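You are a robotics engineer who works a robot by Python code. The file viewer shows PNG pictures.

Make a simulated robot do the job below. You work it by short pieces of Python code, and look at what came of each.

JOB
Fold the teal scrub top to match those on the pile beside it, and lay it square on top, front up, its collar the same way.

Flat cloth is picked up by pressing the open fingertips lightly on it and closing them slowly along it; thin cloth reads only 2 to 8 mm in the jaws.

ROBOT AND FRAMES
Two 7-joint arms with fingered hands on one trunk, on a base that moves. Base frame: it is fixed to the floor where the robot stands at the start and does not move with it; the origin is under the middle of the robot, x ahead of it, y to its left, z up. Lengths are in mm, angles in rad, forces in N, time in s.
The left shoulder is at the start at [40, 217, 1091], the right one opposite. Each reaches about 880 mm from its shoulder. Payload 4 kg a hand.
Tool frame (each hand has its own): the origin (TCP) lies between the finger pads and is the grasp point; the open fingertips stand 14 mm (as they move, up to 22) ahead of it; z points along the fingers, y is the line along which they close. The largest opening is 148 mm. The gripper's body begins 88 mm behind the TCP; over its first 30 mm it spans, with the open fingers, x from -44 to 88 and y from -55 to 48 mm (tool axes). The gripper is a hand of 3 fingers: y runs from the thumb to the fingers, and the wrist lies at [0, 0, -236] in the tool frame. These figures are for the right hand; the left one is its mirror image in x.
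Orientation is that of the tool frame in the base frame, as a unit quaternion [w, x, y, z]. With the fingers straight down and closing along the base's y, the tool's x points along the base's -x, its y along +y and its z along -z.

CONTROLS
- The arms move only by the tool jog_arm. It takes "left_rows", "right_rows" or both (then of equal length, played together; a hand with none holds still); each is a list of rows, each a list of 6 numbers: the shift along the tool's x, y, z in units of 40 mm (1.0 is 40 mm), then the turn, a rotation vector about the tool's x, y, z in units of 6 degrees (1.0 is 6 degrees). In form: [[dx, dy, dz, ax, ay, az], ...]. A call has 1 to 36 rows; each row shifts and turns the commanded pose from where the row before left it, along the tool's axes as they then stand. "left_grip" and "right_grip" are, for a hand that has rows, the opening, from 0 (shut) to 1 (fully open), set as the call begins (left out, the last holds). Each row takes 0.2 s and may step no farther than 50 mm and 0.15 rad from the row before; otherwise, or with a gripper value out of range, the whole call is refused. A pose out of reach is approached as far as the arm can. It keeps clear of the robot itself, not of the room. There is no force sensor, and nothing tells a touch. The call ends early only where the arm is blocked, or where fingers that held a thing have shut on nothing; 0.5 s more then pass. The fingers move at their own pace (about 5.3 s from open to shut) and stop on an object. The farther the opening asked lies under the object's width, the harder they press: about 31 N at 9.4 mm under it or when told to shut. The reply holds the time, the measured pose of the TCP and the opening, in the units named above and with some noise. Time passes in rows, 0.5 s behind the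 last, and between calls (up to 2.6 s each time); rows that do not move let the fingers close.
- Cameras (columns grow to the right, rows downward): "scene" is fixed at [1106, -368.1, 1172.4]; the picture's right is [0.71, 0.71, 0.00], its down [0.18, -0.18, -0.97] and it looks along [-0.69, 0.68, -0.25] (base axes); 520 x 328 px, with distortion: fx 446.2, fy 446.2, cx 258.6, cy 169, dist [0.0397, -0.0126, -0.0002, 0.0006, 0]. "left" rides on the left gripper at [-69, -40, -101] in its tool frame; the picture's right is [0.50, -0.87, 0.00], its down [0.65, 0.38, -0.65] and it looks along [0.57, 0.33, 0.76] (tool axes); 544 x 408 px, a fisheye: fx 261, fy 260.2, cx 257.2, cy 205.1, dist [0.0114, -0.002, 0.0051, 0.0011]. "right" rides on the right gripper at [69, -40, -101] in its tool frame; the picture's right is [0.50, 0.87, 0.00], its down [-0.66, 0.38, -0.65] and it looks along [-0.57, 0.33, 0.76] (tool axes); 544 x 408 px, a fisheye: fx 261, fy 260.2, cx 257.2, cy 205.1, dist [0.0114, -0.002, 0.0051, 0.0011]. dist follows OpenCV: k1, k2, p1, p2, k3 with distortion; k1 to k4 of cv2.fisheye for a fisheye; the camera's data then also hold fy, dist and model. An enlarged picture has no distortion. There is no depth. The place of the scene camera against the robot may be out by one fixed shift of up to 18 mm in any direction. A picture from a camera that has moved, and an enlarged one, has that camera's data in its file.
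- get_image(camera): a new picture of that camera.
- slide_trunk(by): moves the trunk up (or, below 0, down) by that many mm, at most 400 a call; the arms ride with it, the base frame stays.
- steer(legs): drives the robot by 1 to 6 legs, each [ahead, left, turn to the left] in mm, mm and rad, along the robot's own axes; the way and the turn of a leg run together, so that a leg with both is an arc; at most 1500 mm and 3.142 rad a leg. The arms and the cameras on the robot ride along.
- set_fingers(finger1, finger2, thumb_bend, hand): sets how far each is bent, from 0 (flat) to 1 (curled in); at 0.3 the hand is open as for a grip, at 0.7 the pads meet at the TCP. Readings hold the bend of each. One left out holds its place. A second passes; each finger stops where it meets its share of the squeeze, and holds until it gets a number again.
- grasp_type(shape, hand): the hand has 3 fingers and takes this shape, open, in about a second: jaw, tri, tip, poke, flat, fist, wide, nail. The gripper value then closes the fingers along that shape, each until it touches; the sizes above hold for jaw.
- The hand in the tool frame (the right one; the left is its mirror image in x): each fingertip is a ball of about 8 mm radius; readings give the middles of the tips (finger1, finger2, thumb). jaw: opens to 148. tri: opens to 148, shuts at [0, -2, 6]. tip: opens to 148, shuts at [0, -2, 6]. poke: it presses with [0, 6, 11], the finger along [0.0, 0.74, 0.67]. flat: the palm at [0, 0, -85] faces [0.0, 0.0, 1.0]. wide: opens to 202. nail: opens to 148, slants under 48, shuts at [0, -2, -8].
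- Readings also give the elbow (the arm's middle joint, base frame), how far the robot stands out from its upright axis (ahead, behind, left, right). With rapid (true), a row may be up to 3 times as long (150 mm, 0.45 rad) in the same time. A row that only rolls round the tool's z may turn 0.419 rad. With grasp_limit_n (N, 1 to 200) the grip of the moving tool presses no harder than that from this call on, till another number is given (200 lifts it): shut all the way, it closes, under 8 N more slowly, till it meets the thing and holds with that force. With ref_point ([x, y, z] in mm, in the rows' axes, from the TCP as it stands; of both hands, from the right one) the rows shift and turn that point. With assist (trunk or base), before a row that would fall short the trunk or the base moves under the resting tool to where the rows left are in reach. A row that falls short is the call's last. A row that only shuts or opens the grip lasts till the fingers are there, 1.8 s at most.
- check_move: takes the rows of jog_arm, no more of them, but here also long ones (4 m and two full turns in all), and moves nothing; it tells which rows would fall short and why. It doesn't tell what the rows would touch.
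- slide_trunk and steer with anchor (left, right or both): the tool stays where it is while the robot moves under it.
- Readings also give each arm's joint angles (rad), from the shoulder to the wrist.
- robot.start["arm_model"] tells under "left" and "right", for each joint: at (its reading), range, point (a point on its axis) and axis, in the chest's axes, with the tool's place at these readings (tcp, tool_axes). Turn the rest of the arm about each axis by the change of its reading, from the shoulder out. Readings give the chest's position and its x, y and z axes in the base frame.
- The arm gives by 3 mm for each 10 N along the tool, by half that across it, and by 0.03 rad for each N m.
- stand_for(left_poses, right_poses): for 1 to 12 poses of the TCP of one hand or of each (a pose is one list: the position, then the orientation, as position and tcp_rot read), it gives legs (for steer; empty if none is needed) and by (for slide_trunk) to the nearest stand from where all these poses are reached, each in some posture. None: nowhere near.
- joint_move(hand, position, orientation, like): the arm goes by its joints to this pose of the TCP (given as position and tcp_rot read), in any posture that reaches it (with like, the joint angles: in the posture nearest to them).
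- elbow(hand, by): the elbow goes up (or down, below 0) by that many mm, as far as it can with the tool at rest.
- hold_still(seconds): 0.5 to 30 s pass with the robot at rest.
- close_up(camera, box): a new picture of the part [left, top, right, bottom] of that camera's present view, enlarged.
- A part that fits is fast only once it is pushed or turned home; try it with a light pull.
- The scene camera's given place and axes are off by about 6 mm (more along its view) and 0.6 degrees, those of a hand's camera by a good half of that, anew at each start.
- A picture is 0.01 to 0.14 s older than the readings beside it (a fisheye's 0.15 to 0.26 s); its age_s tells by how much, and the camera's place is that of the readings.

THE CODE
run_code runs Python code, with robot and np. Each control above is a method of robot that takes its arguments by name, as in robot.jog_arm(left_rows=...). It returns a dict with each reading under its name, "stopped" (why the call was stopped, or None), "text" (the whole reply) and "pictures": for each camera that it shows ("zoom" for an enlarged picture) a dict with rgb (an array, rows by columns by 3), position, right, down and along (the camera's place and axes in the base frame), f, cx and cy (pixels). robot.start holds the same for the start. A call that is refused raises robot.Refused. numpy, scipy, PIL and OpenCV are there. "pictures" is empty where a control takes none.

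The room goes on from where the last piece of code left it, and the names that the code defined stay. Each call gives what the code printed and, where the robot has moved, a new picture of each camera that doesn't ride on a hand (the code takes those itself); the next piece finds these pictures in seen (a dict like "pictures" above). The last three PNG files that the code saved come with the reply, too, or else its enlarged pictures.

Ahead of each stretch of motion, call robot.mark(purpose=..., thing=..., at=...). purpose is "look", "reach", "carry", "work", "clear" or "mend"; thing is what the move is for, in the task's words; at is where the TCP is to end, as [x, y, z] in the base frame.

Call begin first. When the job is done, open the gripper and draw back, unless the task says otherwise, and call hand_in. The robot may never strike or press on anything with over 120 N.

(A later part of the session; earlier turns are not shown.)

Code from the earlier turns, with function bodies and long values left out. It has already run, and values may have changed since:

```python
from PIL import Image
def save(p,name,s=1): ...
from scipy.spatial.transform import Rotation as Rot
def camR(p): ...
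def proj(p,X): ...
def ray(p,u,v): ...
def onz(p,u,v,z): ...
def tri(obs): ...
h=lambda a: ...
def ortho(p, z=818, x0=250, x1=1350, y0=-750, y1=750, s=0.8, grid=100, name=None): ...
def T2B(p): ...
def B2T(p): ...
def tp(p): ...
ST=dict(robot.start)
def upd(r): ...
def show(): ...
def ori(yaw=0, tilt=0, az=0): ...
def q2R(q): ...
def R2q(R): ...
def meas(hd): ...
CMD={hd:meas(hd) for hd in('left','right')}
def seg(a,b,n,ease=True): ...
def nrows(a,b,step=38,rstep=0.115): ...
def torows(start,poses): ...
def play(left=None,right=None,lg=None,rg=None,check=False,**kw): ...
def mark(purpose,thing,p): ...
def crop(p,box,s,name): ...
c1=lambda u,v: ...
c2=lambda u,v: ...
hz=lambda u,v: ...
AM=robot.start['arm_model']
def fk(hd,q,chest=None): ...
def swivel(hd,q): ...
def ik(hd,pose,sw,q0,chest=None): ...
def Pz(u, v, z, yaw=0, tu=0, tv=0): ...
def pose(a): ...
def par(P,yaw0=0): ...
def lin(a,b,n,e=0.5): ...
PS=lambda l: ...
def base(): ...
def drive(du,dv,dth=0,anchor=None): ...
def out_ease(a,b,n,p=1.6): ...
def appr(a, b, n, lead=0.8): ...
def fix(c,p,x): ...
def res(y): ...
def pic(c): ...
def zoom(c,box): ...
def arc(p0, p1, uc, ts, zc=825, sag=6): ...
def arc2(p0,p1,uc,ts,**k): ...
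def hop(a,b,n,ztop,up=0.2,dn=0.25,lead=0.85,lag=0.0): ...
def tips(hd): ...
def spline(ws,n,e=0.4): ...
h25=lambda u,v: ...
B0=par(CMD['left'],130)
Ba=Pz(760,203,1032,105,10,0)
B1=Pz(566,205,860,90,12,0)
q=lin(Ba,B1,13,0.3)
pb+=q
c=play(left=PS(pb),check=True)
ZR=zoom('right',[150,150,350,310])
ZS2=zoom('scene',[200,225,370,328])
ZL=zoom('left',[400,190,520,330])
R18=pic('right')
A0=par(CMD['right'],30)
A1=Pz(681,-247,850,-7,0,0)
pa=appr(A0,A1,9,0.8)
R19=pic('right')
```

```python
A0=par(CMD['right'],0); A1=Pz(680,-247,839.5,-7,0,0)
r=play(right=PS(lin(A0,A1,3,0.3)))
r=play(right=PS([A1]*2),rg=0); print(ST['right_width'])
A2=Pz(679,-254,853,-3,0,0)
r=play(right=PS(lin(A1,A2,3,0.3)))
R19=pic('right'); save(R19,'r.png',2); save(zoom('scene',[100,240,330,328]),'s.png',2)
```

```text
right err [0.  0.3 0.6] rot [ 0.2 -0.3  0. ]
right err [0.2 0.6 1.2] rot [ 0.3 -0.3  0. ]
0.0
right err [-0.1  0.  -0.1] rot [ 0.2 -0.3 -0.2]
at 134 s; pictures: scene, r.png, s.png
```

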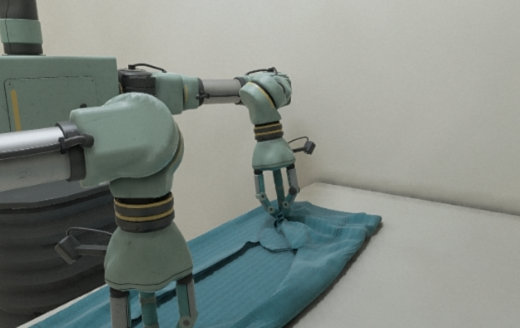

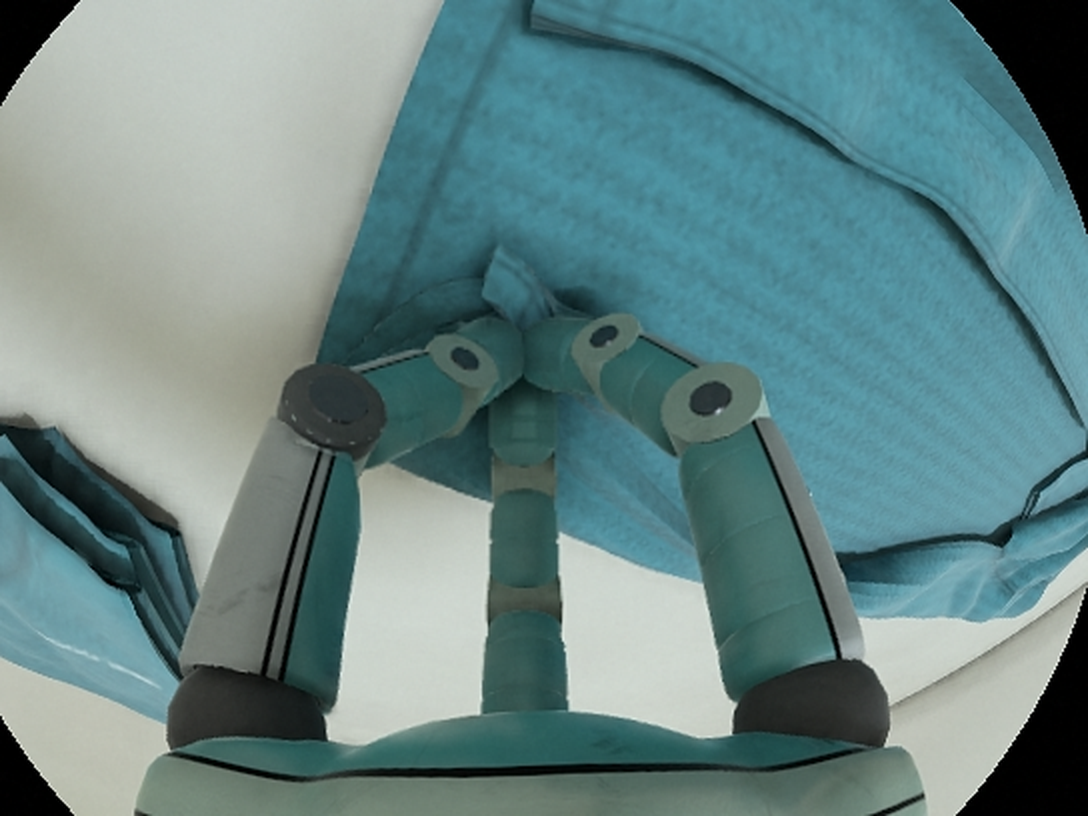

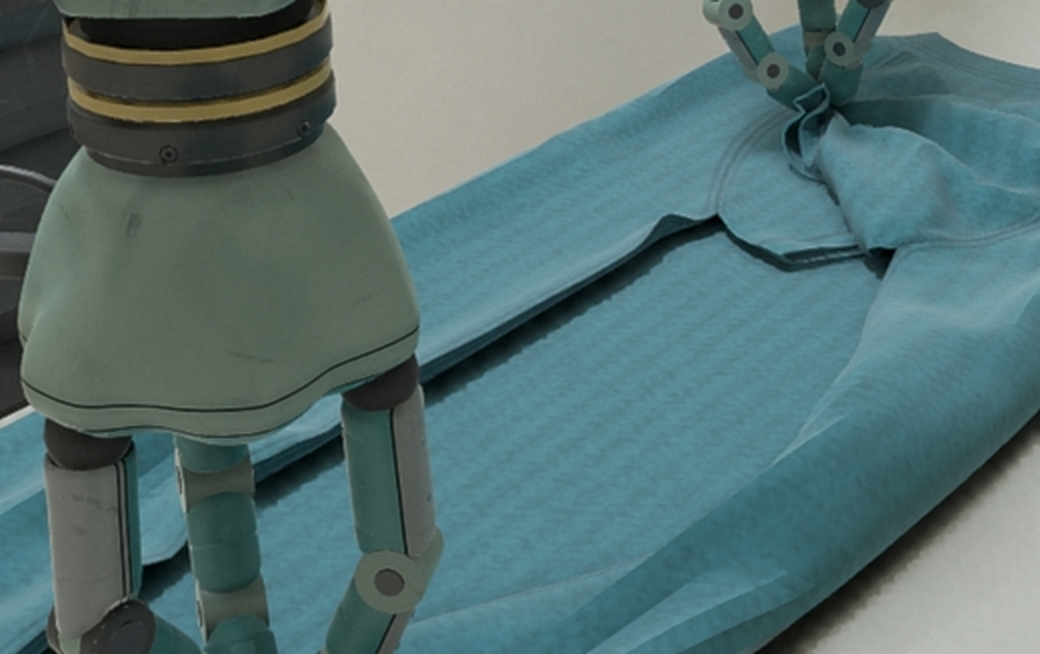

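```python
A0=par(CMD['right'],0); B0=par(CMD['left'],90)
A1=Pz(672,-284,851,15,0,0); B1=B0+[-8,3,-2,0,0,0]
r=play(left=PS(lin(B0,B1,6,0.4)),right=PS(lin(A0,A1,6,0.4)))
R19=pic('right'); save(R19,'r.png',2); Z=zoom('scene',[150,180,420,328]); save(Z,'s.png',2)
ortho(pic('scene'),z=824,x0=400,x1=900,y0=-330,y1=430,s=1.5,grid=50,name='o1.png')
```

```text
left err [-1.  -0.9  0.8] rot [-0.2 -0.1  0. ]
right err [0.1 0.1 0.3] rot [ 0.   0.  -0.1]
at 139 s; pictures: scene, r.png, s.png, o1.png
```

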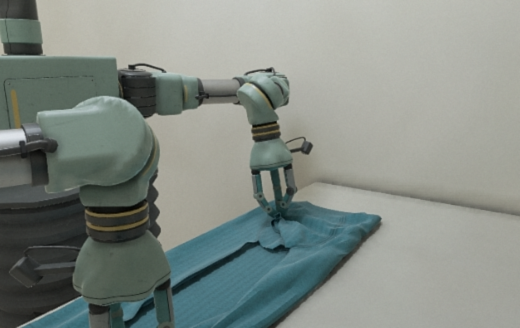

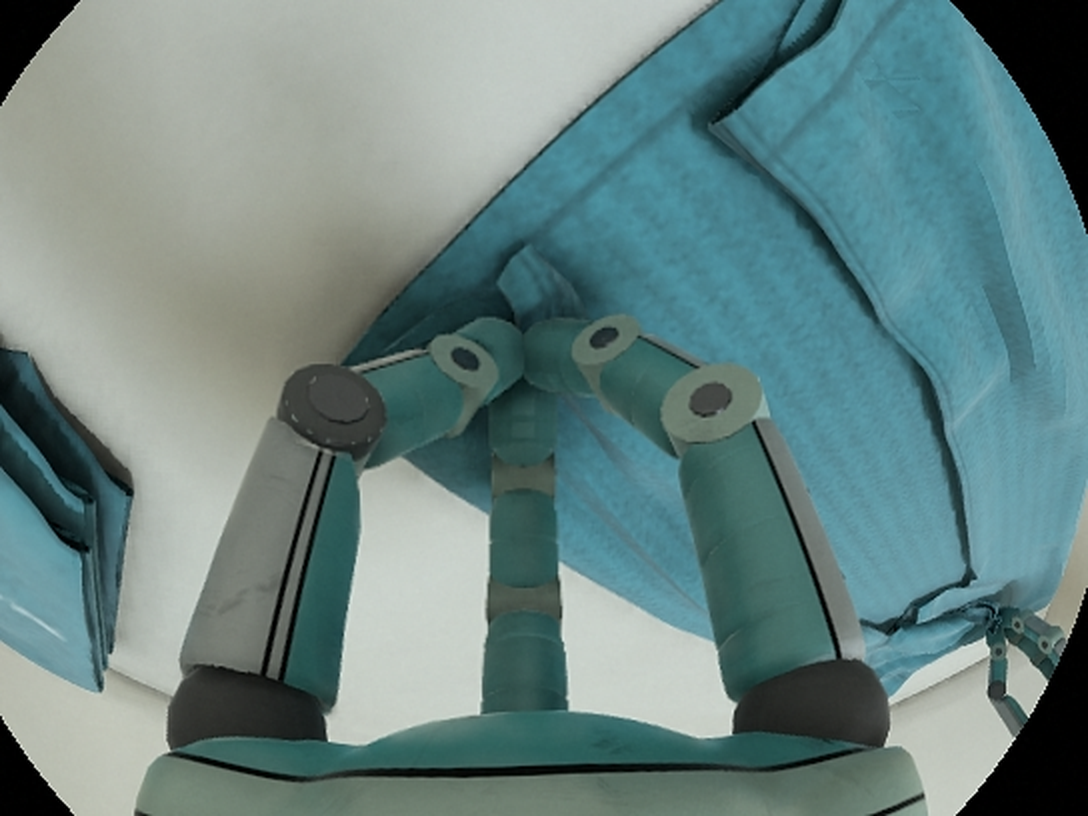

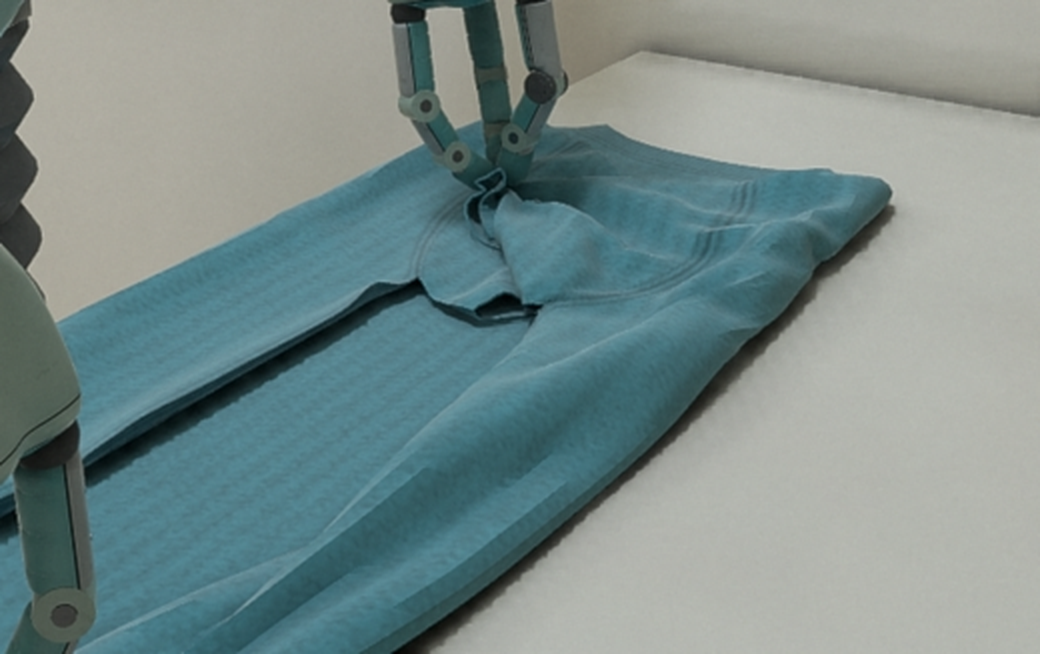

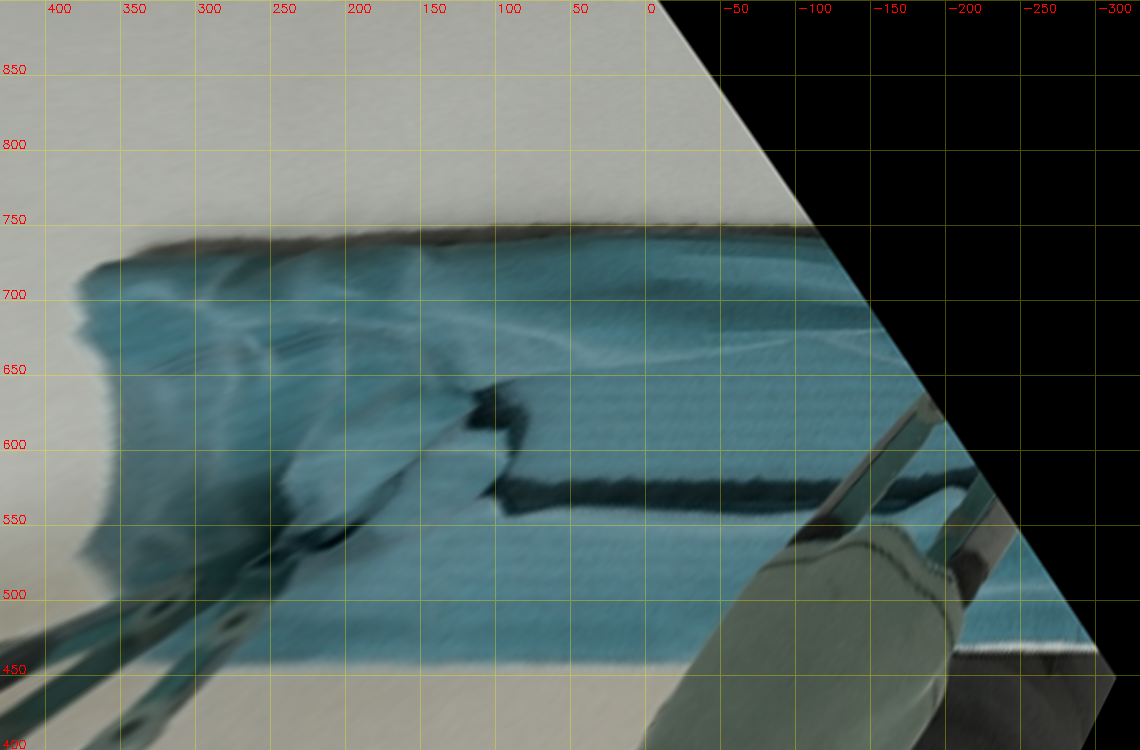

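```python
mark('clear','scrub top: far flap',[545,262,945])
A0=par(CMD['right'],0); B0=par(CMD['left'],90)
A1=A0+[0,-3,6,0,0,0]; B1=B0+[-3,0,8,0,0,0]
A2=Pz(655,-325,950,25,0,0); B2=Pz(548,258,945,120,0,0)
def depart(a,b,n):
    out=[]
    for i in range(1,n+1):
        t=i/n; s=(t*t*(3-2*t))**1.4; x=a+(b-a)*s; x[2]=a[2]+(b[2]-a[2])*(0.5*np.sin(np.pi/2*t)+0.5*t*t*(3-2*t)); out.append(x)
    return out
pa=lin(A0,A1,5,0)+depart(A1,A2,9); pb=lin(B0,B1,5,0)+depart(B1,B2,9)
r=play(left=PS(pb),right=PS(pa),lg=0.26,rg=0.26); show()
R20=pic('right'); L20=pic('left'); S20=pic('scene')
save(zoom('scene',[150,180,420,328]),'s.png',2); save(L20,'l.png',2)
ortho(S20,z=955,x0=150,x1=500,y0=-300,y1=150,s=2,grid=25,name='o1.png')
```

```text
left err [-1.  -1.6  0.8] rot [-0.1  0.1  0.1]
right err [-0.1 -0.5  0.1] rot [0.  0.  0.1]
t 142.6 base uv [ 194. -105.] head 0.0 out [520.0, 280.0, 630.0, 520.0] chest z 1090.8 stopped None
left [547.  256.4 945.8] w 38.5 elbow [ 357.  453. 1116.] q [1.723, 1.3, -1.408, 2.196, -2.164, 2.251, 0.637]
right [ 654.9 -325.5  950.1] w 39.0 elbow [ 505. -562. 1153.] q [1.791, 0.791, -1.559, 1.906, -2.068, 2.063, 1.567]
at 143 s; pictures: scene, s.png, l.png, o1.png
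```

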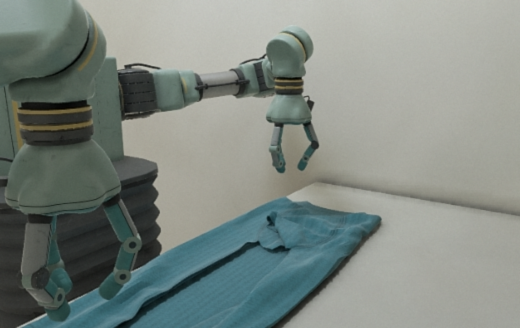

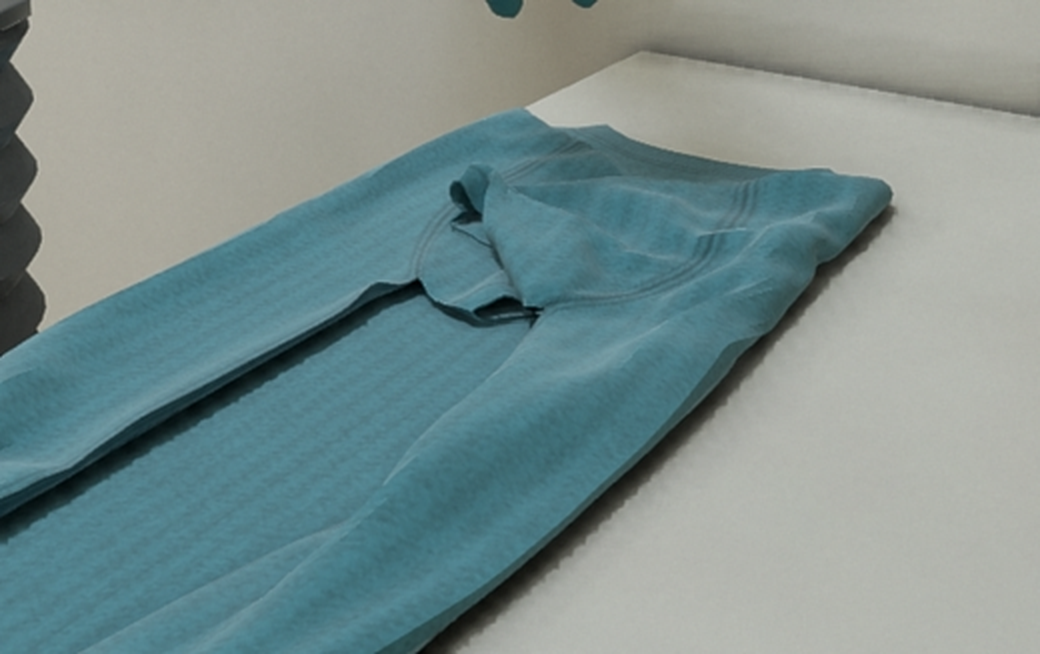

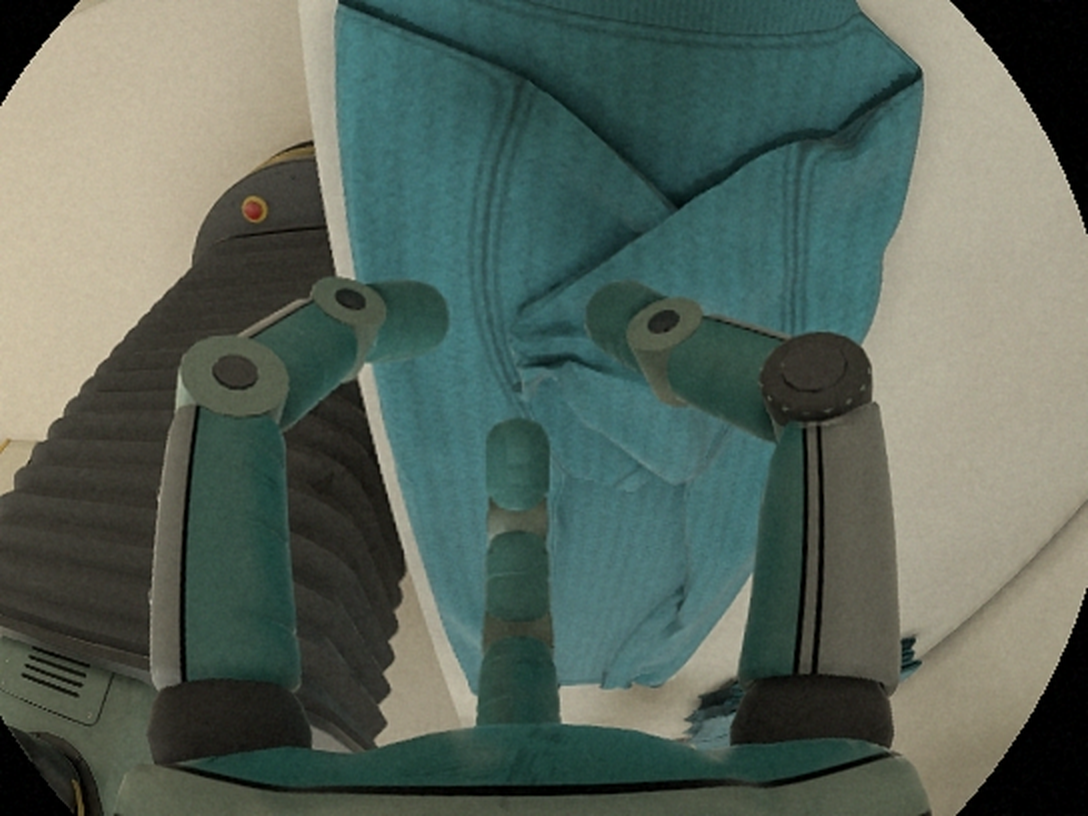

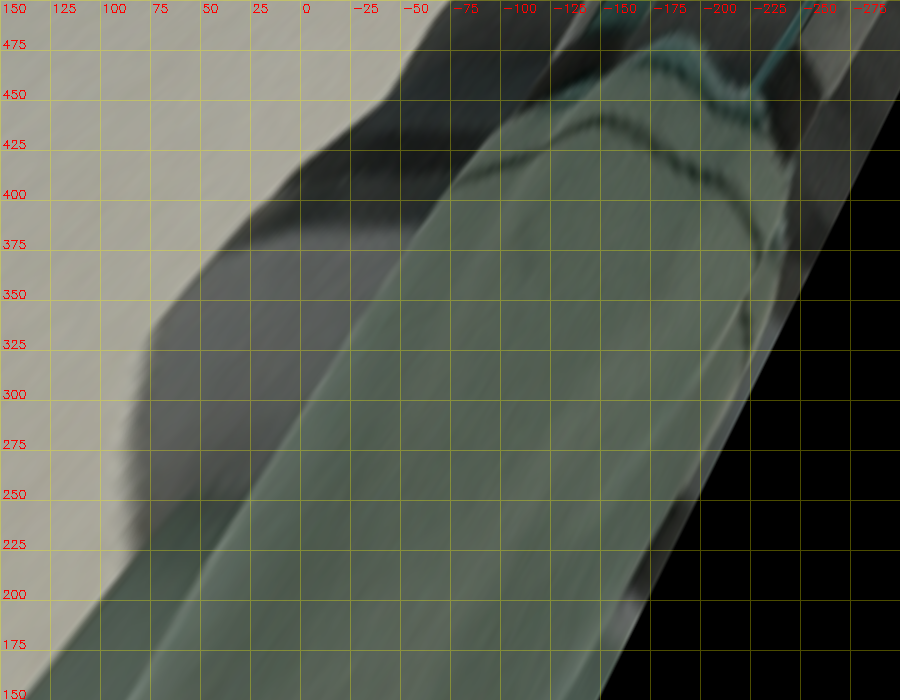

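```python
ortho(L20,z=830,x0=420,x1=820,y0=-340,y1=420,s=1.5,grid=50,name='o1.png')
ortho(R20,z=830,x0=420,x1=820,y0=-340,y1=420,s=1.5,grid=50,name='o2.png')
def chest_at(ub,vb,psi,z=1090.7):
    C=Rot.from_euler('z',psi,degrees=True).as_matrix(); return (np.array([ub,vb,z])+C@[4,1,0],C)
def test(hd,P,ch,sw=-5,q0=None):
    q0=ST[hd+'_joint angles'] if q0 is None else q0
    q,e,Pt=ik(hd,pose(P),sw,q0,ch); rg=np.array(AM[hd]['range']); m=np.minimum(q-rg[:,0],rg[:,1]-q)
    print(hd,P[:6].round(),'err',round(e,1),'elbow',Pt[3].round(),'q',q.round(2),'tight',[(i+1,round(x,2)) for i,x in enumerate(m) if x<0.15]); return q
c45=chest_at(188,-60,45); c0=chest_at(194,-140,0)
for ch,ps in((c45,[((508,338,840),(703,340,840)),((508,110,1075),(703,110,1075))]),(c0,[((508,110,1075),(703,110,1075)),((512,25,1150),(708,25,1150)),((516,-290,865),(715,-290,865))])):
    for l,r_ in ps:
        test('left',Pz(*l,120,0,0),ch); test('right',Pz(*r_,60,0,0 if ch is c45 or l[1]<0 else 18),ch)
```

```text
left [508. 338. 840. 120.   0.   0.] err 0.0 elbow [ 247.  437. 1064.] q [ 1.48  0.34 -1.49  1.6  -2.3   1.98  0.34] tight []
right [703. 340. 840.  60.   0.   0.] err 0.0 elbow [ 632.   70. 1075.] q [ 1.52  0.1  -1.49  0.73 -2.29  1.93  1.32] tight []
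left [ 508.  110. 1075.  120.    0.    0.] err 0.0 elbow [ 349.  317. 1210.] q [ 1.87 -0.1  -1.18  1.6  -2.19  2.45  0.6 ] tight []
right [ 703.  110. 1075.   60.    0.    0.] err 0.0 elbow [ 714. -150. 1210.] q [ 1.98  0.72 -1.49  1.59 -2.19  2.45  1.3 ] tight []
left [ 508.  110. 1075.  120.    0.    0.] err 0.0 elbow [ 415.  362. 1233.] q [ 2.22  0.98 -1.55  2.21 -1.73  2.24  1.03] tight []
right [ 703.  110. 1075.   60.    0.   18.] err 8.5 elbow [ 531. -186. 1222.] q [ 1.98 -0.4  -1.56  0.58 -1.65  1.82  0.99] tight [(2, np.float64(0.0))]
left [ 512.   25. 1150.  120.    0.    0.] err 0.0 elbow [ 479.  279. 1274.] q [ 2.18  0.66 -1.29  1.99 -1.78  2.46  1.1 ] tight []
right [ 708.   25. 1150.   60.    0.   18.] err 0.0 elbow [ 541. -233. 1248.] q [ 2.01 -0.27 -1.24  0.6  -2.09  2.21  0.76] tight [(2, np.float64(0.13))]
left [ 516. -290.  865.  120.    0.    0.] err 0.0 elbow [ 587.  -21. 1078.] q [ 1.52 -0.19 -1.5   1.75 -2.28  2.03  1.78] tight []
right [ 715. -290.  865.   60.    0.    0.] err 0.0 elbow [ 561. -522. 1079.] q [ 1.52  0.55 -1.47  1.64 -2.28  2.03  0.94] tight []
at 143 s; pictures: o1.png, o2.png
```

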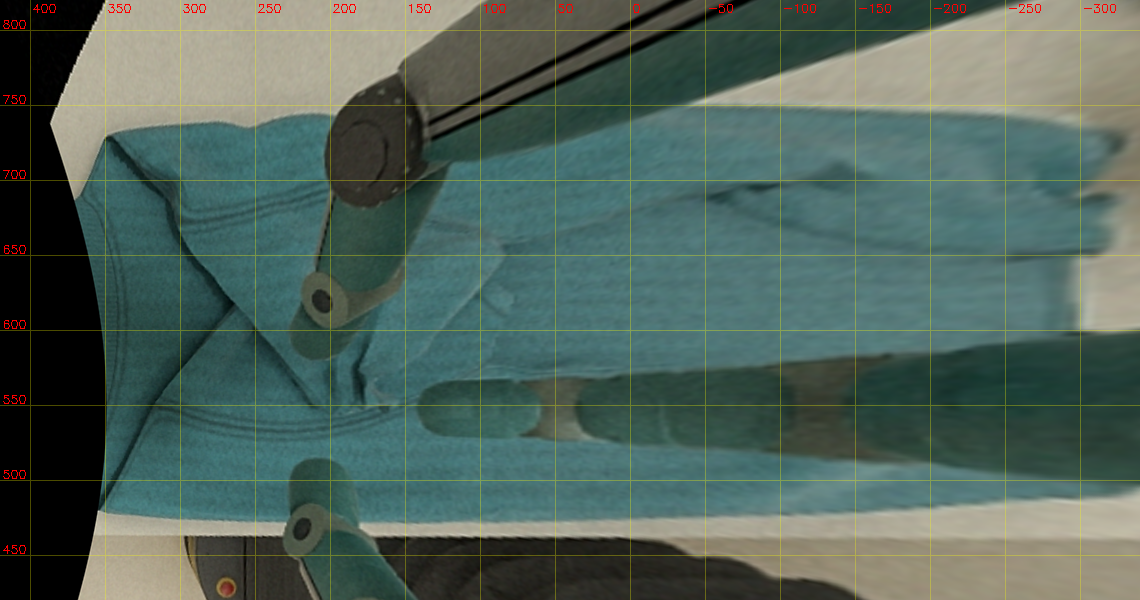

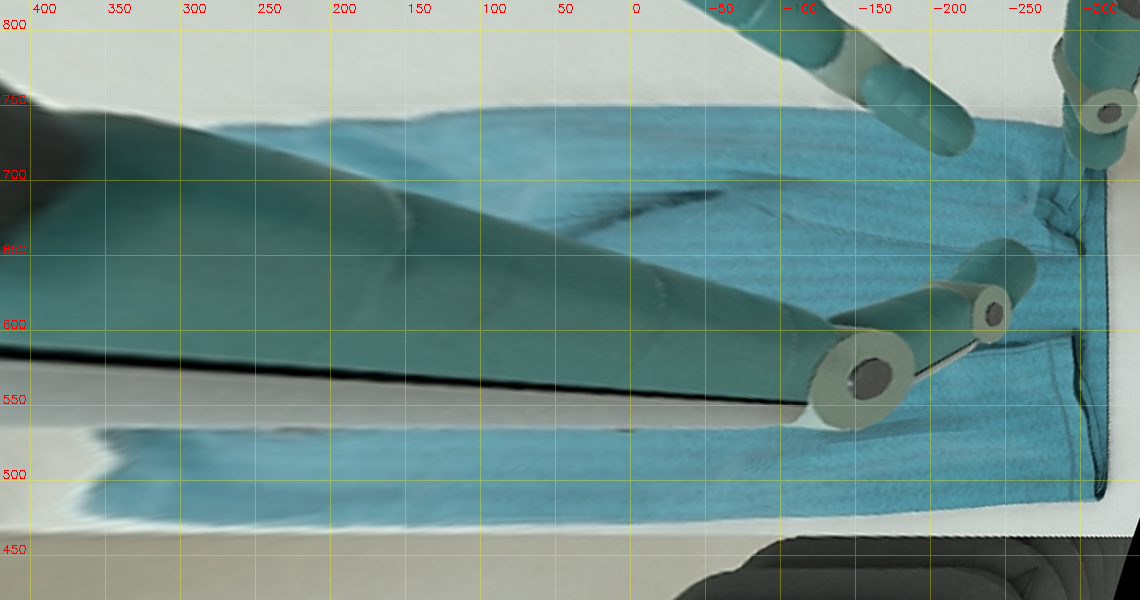

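```python
mark('reach','shoulders of the scrub top',[700,335,850])
r=drive(-8,45,np.radians(45),anchor='left'); show(); print(r['text'][-600:])
R21=pic('right'); L21=pic('left'); save(R21,'r.png',2)
```

```text
t 149.5 base uv [184. -63.] head 0.786 out [560.0, 280.0, 300.0, 520.0] chest z 1090.8 stopped None
left [546.4 257.9 945.3] w 38.5 elbow [ 300.  390. 1149.] q [1.719, 0.138, -1.484, 1.527, -2.133, 2.077, 0.436]
right [665.8 110.  949.8] w 39.0 elbow [ 728. -163. 1153.] q [1.791, 0.791, -1.559, 1.911, -2.068, 2.065, 1.571]
36.0, 1149.0]
right_position: [636.2, 224.9, 949.8]
right_tcp_rot: [0.0, -0.643, 0.765, 0.0]
right_width: 39.0
right_shape: jaw
right_bend: [0.59, 0.6, 0.6]
right_fingertips: [[24.3, 13.4, 5.9], [-24.0, 14.2, 5.8], [-0.4, -26.9, 6.0]]
right_joint angles: [1.791, 0.791, -1.559, 1.911, -2.068, 2.065, 1.571]
right_elbow: [745.0, -33.0, 1153.0]
trunk travel left (down, up): [-261.0, 244.0]
robot x, y, heading: [192.0, -29.4, 0.962]
stands out: [560.0, 280.0, 300.0, 520.0]
chest position: [197.4, -25.3, 1090.8]
chest axes: [[0.5701, 0.8216, -0.005], [-0.8216, 0.5701, 0.0008], [0.0035, 0.0036, 1.0]]
at 150 s; pictures: scene, r.png
```

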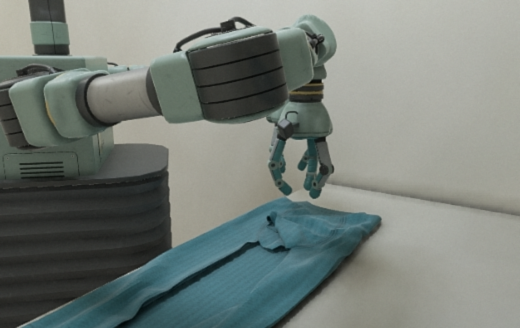

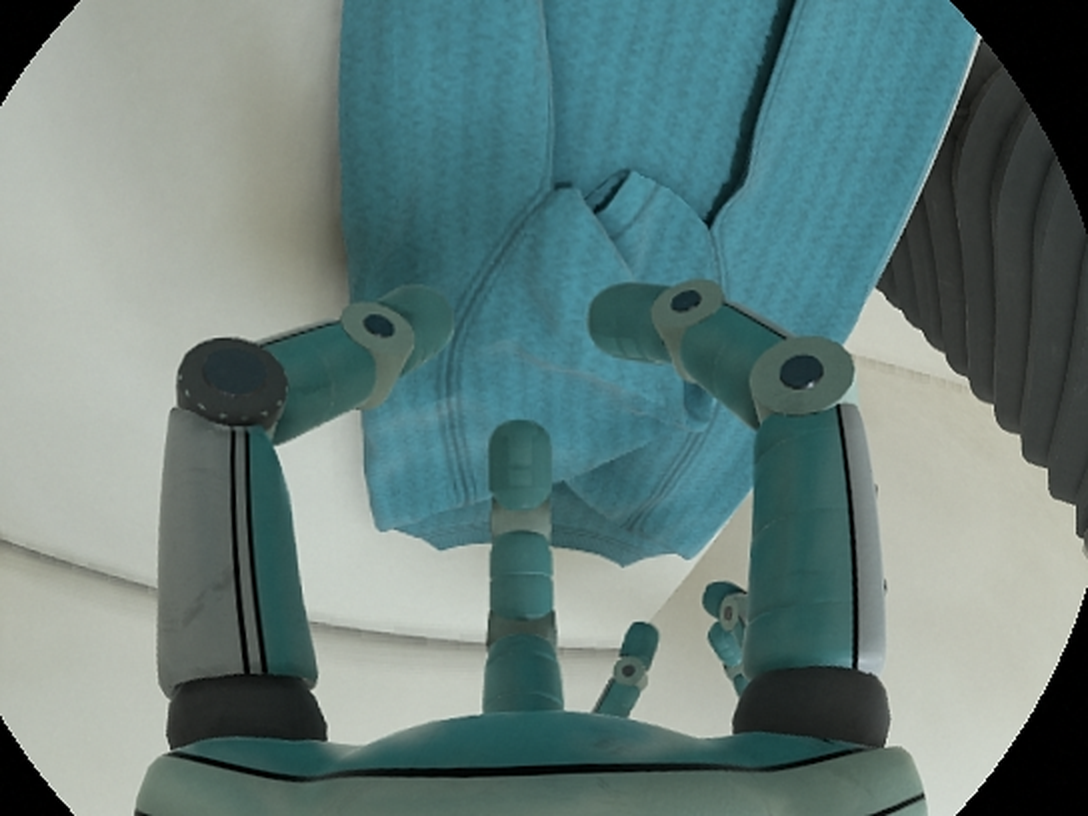

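```python
for hd in CMD: CMD[hd]=(CMD[hd][0]-[0,0,0.5],CMD[hd][1])
A0=par(CMD['right'],70); B0=par(CMD['left'],120)
A1=Pz(702,329,862,60,4.3,-2.5); B1=Pz(507,330,862,60,0,-5)
n=12
pa=appr(A0,A1,n,0.85); pb=appr(B0,B1,n,0.85)
c=play(left=PS(pb),right=PS(pa),check=True)
if 'every row' in c['text']:
    r=play(left=PS(pb),right=PS(pa),lg=0.29,rg=0.29); show(); print(tips('left'),tips('right'))
    R22=pic('right'); L22=pic('left'); save(R22,'r.png',2); save(L22,'l.png',2)
    a=ortho(R22,z=828,x0=620,x1=780,y0=260,y1=420,s=3.5,grid=25); b=ortho(L22,z=828,x0=430,x1=590,y0=260,y1=420,s=3.5,grid=25)
    Image.fromarray(np.hstack([b,a])).save('o1.png')
```

```text
every row is in reach
left fingertips at the last pose, as now bent (base frame): [[435.0, 441.0, 853.0], [420.0, 396.0, 857.0], [466.0, 405.0, 857.0]]
right fingertips at the last pose, as now bent (base frame): [[611.0, 429.0, 856.0], [628.0, 475.0, 856.0], [658.0, 438.0, 860.0]]
left err [-0.5  0.9  0.3] rot [0.  0.1 0. ]
right err [-0.9  1.5  1. ] rot [ 0.2 -0.2  0.2]
t 153.0 base uv [184. -63.] head 0.786 out [700.0, 280.0, 380.0, 310.0] chest z 1090.7 stopped None
left [506.5 330.9 862.3] w 42.2 elbow [ 238.  438. 1112.] q [1.634, 0.354, -1.637, 1.587, -1.998, 1.794, -0.648]
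right [701.1 330.5 863. ] w 43.0 elbow [ 638.   59. 1109.] q [1.627, 0.133, -1.669, 0.88, -2.168, 1.908, 1.438]
[[505.9 361.2 853.5]
 [481.1 316.1 857.3]
 [531.6 316.3 857.7]] [[675.6 315.3 855.1]
 [701.7 360.  855.8]
 [726.3 315.9 859.4]]
at 153 s; pictures: scene, r.png, l.png, o1.png
```

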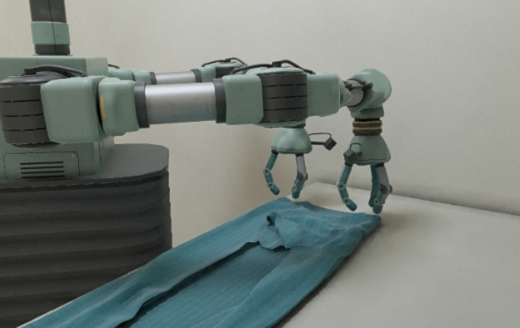

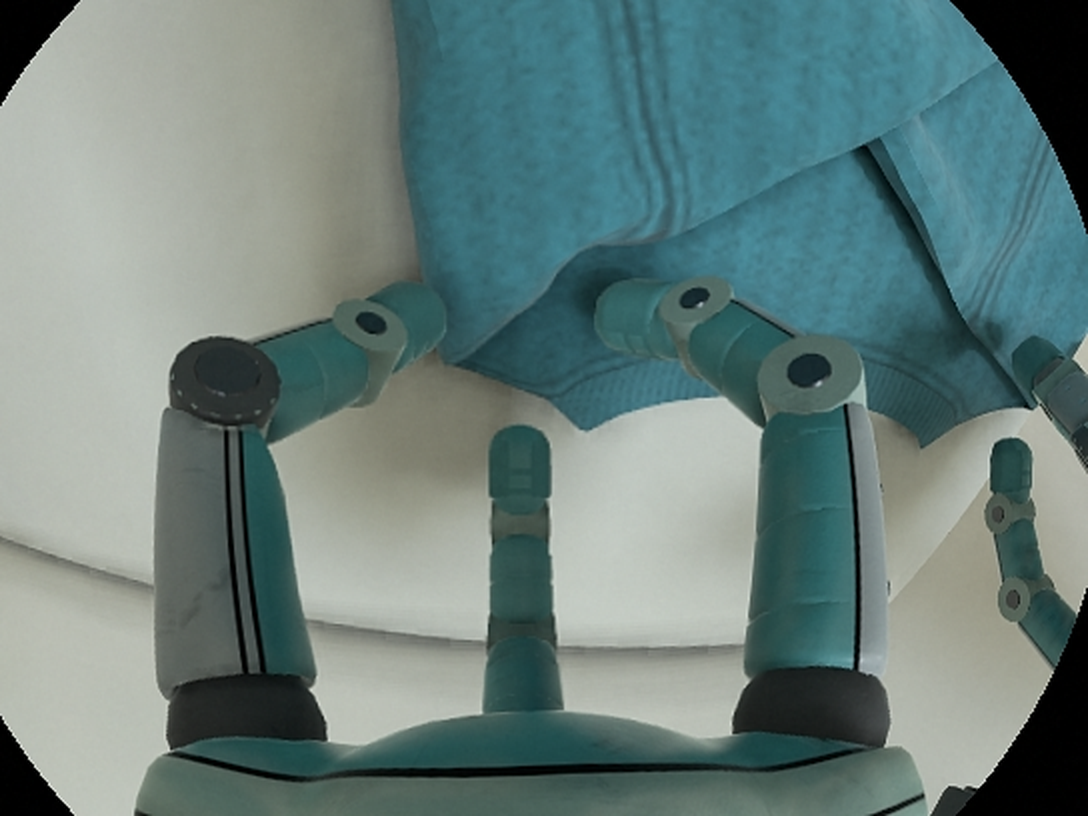

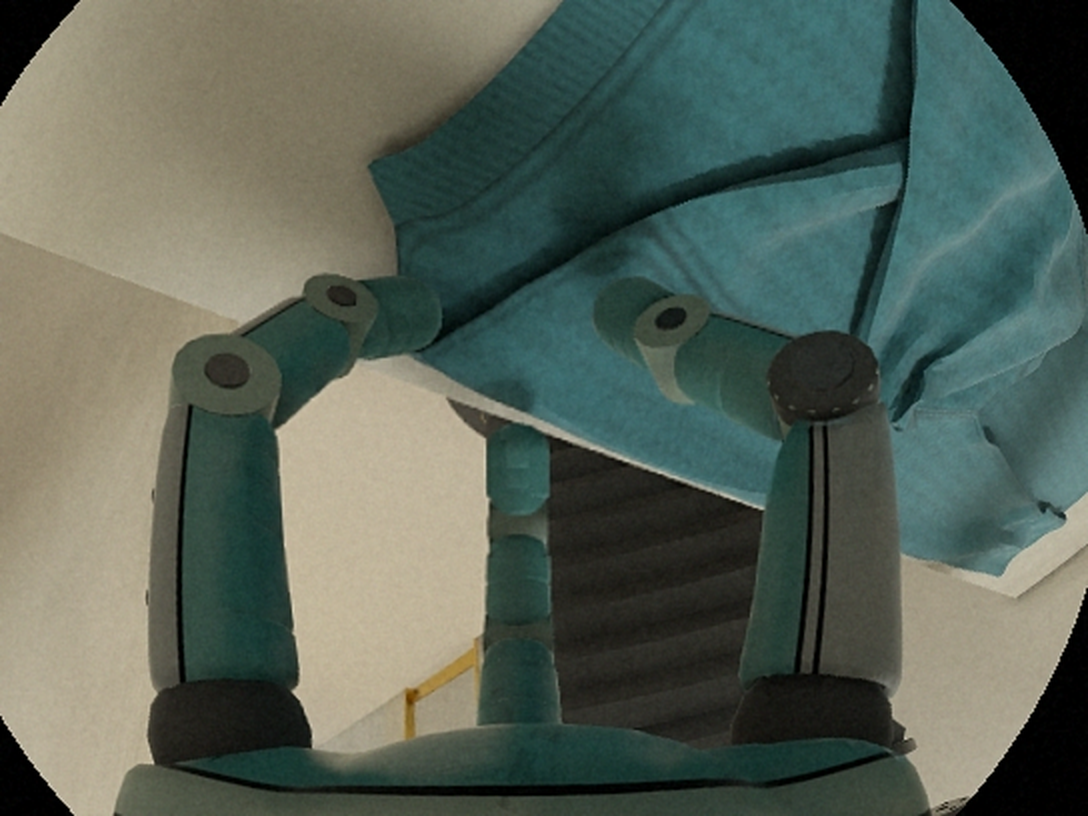

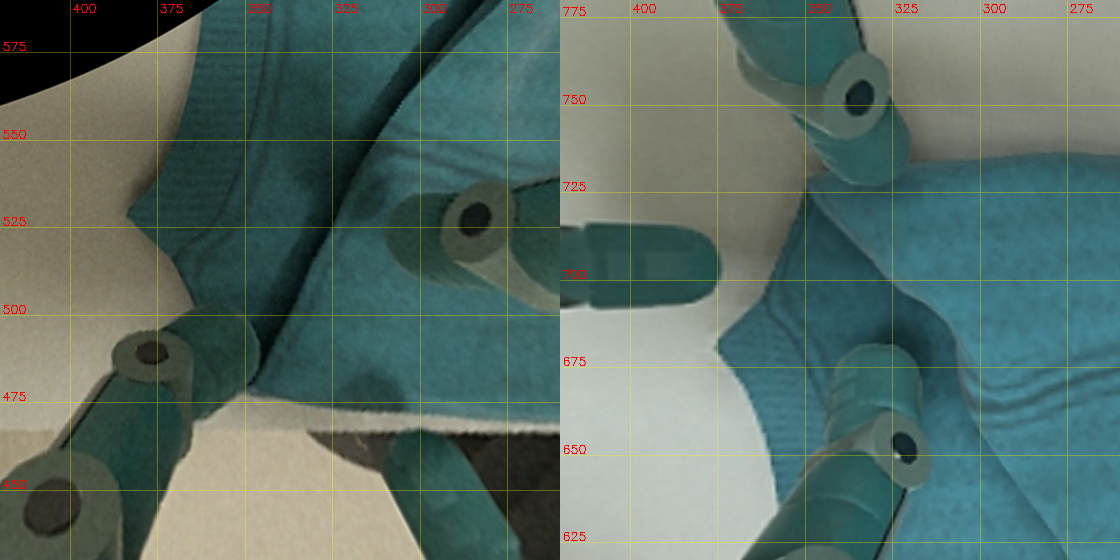

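```python
A0=par(CMD['right'],60); B0=par(CMD['left'],60)
A1=Pz(703,323,834,60,4.3,-2.5); B1=Pz(507,328,835.5,60,0,-5)
r=play(left=PS(lin(B0,B1,5,0.6)),right=PS(lin(A0,A1,5,0.6)))
r=play(left=PS([B1]*2),right=PS([A1]*2),lg=0,rg=0); show()
save(zoom('left',[130,60,400,290]),'l.png',1.6); save(zoom('right',[130,60,400,290]),'r.png',1.6); save(zoom('scene',[265,175,405,255]),'s.png',2)
```

```text
left err [-1.1  1.7  3. ] rot [ 0.2 -0.1  0.1]
right err [-1.8  0.6  3.9] rot [ 0.2 -0.   0.1]
left err [0.1 1.  2.4] rot [ 0.  -0.2  0. ]
right err [-1.3  0.5  3.6] rot [ 0.3 -0.2  0.1]
t 156.8 base uv [184. -63.] head 0.786 out [690.0, 280.0, 380.0, 320.0] chest z 1090.8 stopped None
left [507.1 329.  837.9] w 9.5 elbow [ 240.  438. 1096.] q [1.588, 0.353, -1.649, 1.585, -2.023, 1.754, -0.628]
right [701.7 323.5 837.6] w 3.5 elbow [ 644.   53. 1093.] q [1.581, 0.157, -1.665, 0.922, -2.18, 1.864, 1.484]
at 157 s; pictures: scene, l.png, r.png, s.png
```

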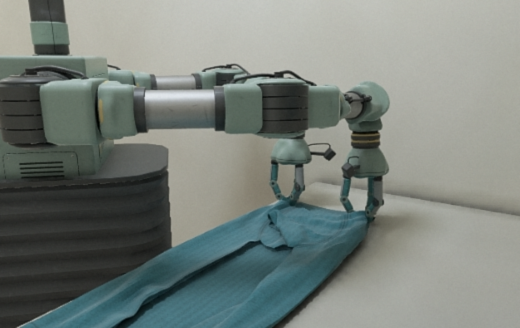

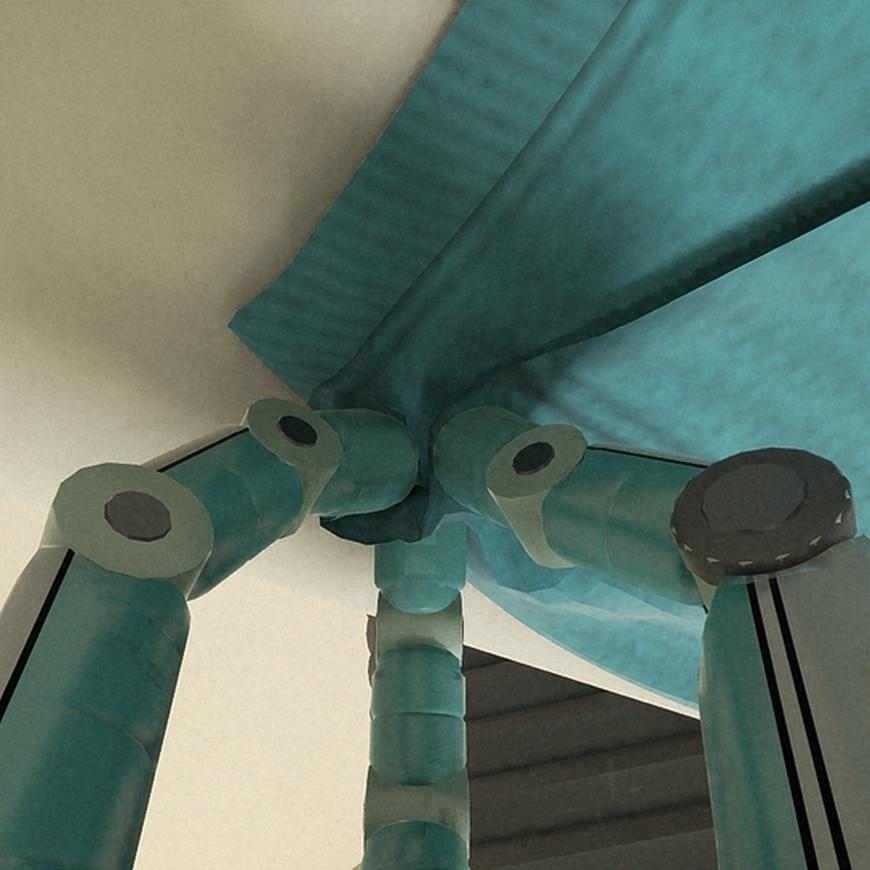

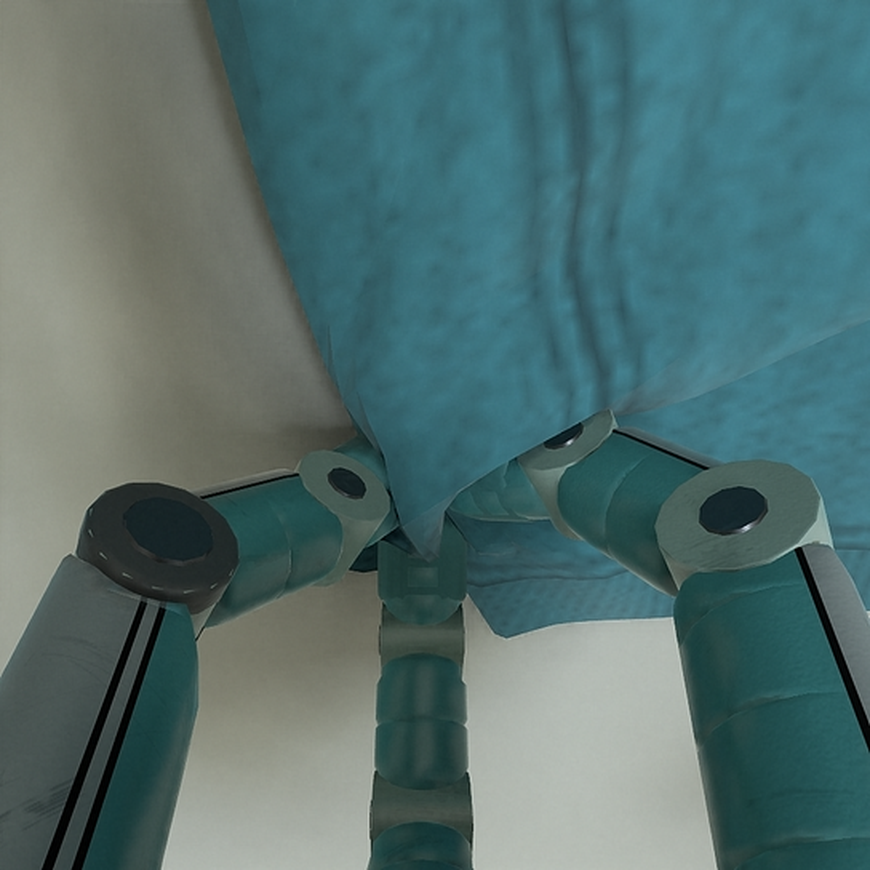

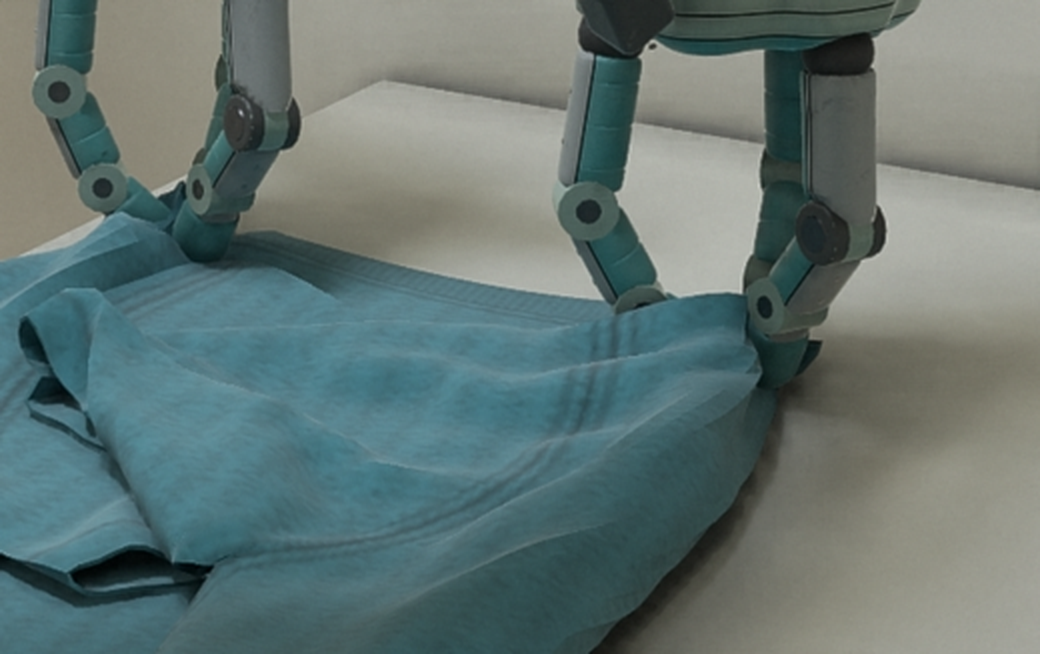

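```python
c0=chest_at(192,-135,3)
for l,r_,tv in [((512,70,1095),(698,70,1095),18),((514,0,1110),(700,0,1110),14),((518,-272,862),(706,-272,862),0)]:
    test('left',Pz(*l,60,0,tv/3),c0); test('right',Pz(*r_,60,0,tv),c0)
mark('work','scrub top: fold it in half, collar to hem',[612,-272,862])
A0=par(CMD['right'],60); B0=par(CMD['left'],60)
A1=Pz(698,70,1095,60,0,18); B1=Pz(511,70,1095,60,0,6)
n=15
pa=lin(A0,A1,n,0.5); pb=lin(B0,B1,n,0.5)
for p,a,b in((pa,A0,A1),(pb,B0,B1)):
    for x in p:
        t=(x[1]-a[1])/(b[1]-a[1]); x[2]+=22*np.sin(np.pi*t**0.6); x[0]=a[0]+(b[0]-a[0])*min(1,t*5)
c=play(left=PS(pb),right=PS(pa),check=True)
if 'every row' in c['text']:
    r=play(left=PS(pb),right=PS(pa)); show()
    save(zoom('scene',[130,40,430,328]),'s.png',2); save(pic('right'),'r.png',1.6); save(pic('left'),'l.png',1.6)
```

```text
left [ 512.   70. 1095.   60.    0.    6.] err 0.0 elbow [ 470.  307. 1240.] q [ 2.06  0.69 -1.31  2.11 -1.94  2.52 -0.02] tight []
right [ 698.   70. 1095.   60.    0.   18.] err 0.0 elbow [ 565. -225. 1214.] q [ 1.9  -0.22 -1.28  0.81 -2.03  2.04  1.02] tight []
left [ 514.    0. 1110.   60.    0.    5.] err 0.0 elbow [ 512.  242. 1246.] q [ 2.01  0.48 -1.2   2.02 -1.96  2.55  0.11] tight []
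right [ 700.    0. 1110.   60.    0.   14.] err 0.0 elbow [ 577. -281. 1225.] q [ 1.92 -0.06 -1.29  0.99 -2.07  2.17  0.97] tight []
left [ 518. -272.  862.   60.    0.    0.] err 0.0 elbow [ 577.    0. 1076.] q [ 1.52 -0.2  -1.51  1.75 -2.28  2.03  0.69] tight []
right [ 706. -272.  862.   60.    0.    0.] err 0.0 elbow [ 569. -515. 1076.] q [ 1.51  0.6  -1.46  1.72 -2.28  2.03  1.01] tight []
every row is in reach
left fingertips at the last pose, as now bent (base frame): [[491.0, 168.0, 1091.0], [486.0, 154.0, 1088.0], [503.0, 155.0, 1089.0]]
right fingertips at the last pose, as now bent (base frame): [[663.0, 185.0, 1090.0], [669.0, 202.0, 1094.0], [678.0, 191.0, 1090.0]]
left err [-0.8  0.8  0.1] rot [-0.1  0.2 -0.1]
right err [-1.8 -0.4  1.4] rot [-0.1  0.2  0. ]
t 161.2 base uv [184. -63.] head 0.786 out [490.0, 280.0, 280.0, 580.0] chest z 1090.3 stopped None
left [ 510.2   70.8 1095.1] w 9.5 elbow [ 333.  261. 1289.] q [2.149, -0.176, -1.377, 1.518, -1.831, 2.182, -0.305]
right [ 696.2   69.6 1096.4] w 3.5 elbow [ 714. -250. 1191.] q [2.007, 0.995, -1.375, 1.859, -1.943, 2.122, 1.55]
at 162 s; pictures: scene, s.png, r.png, l.png
```

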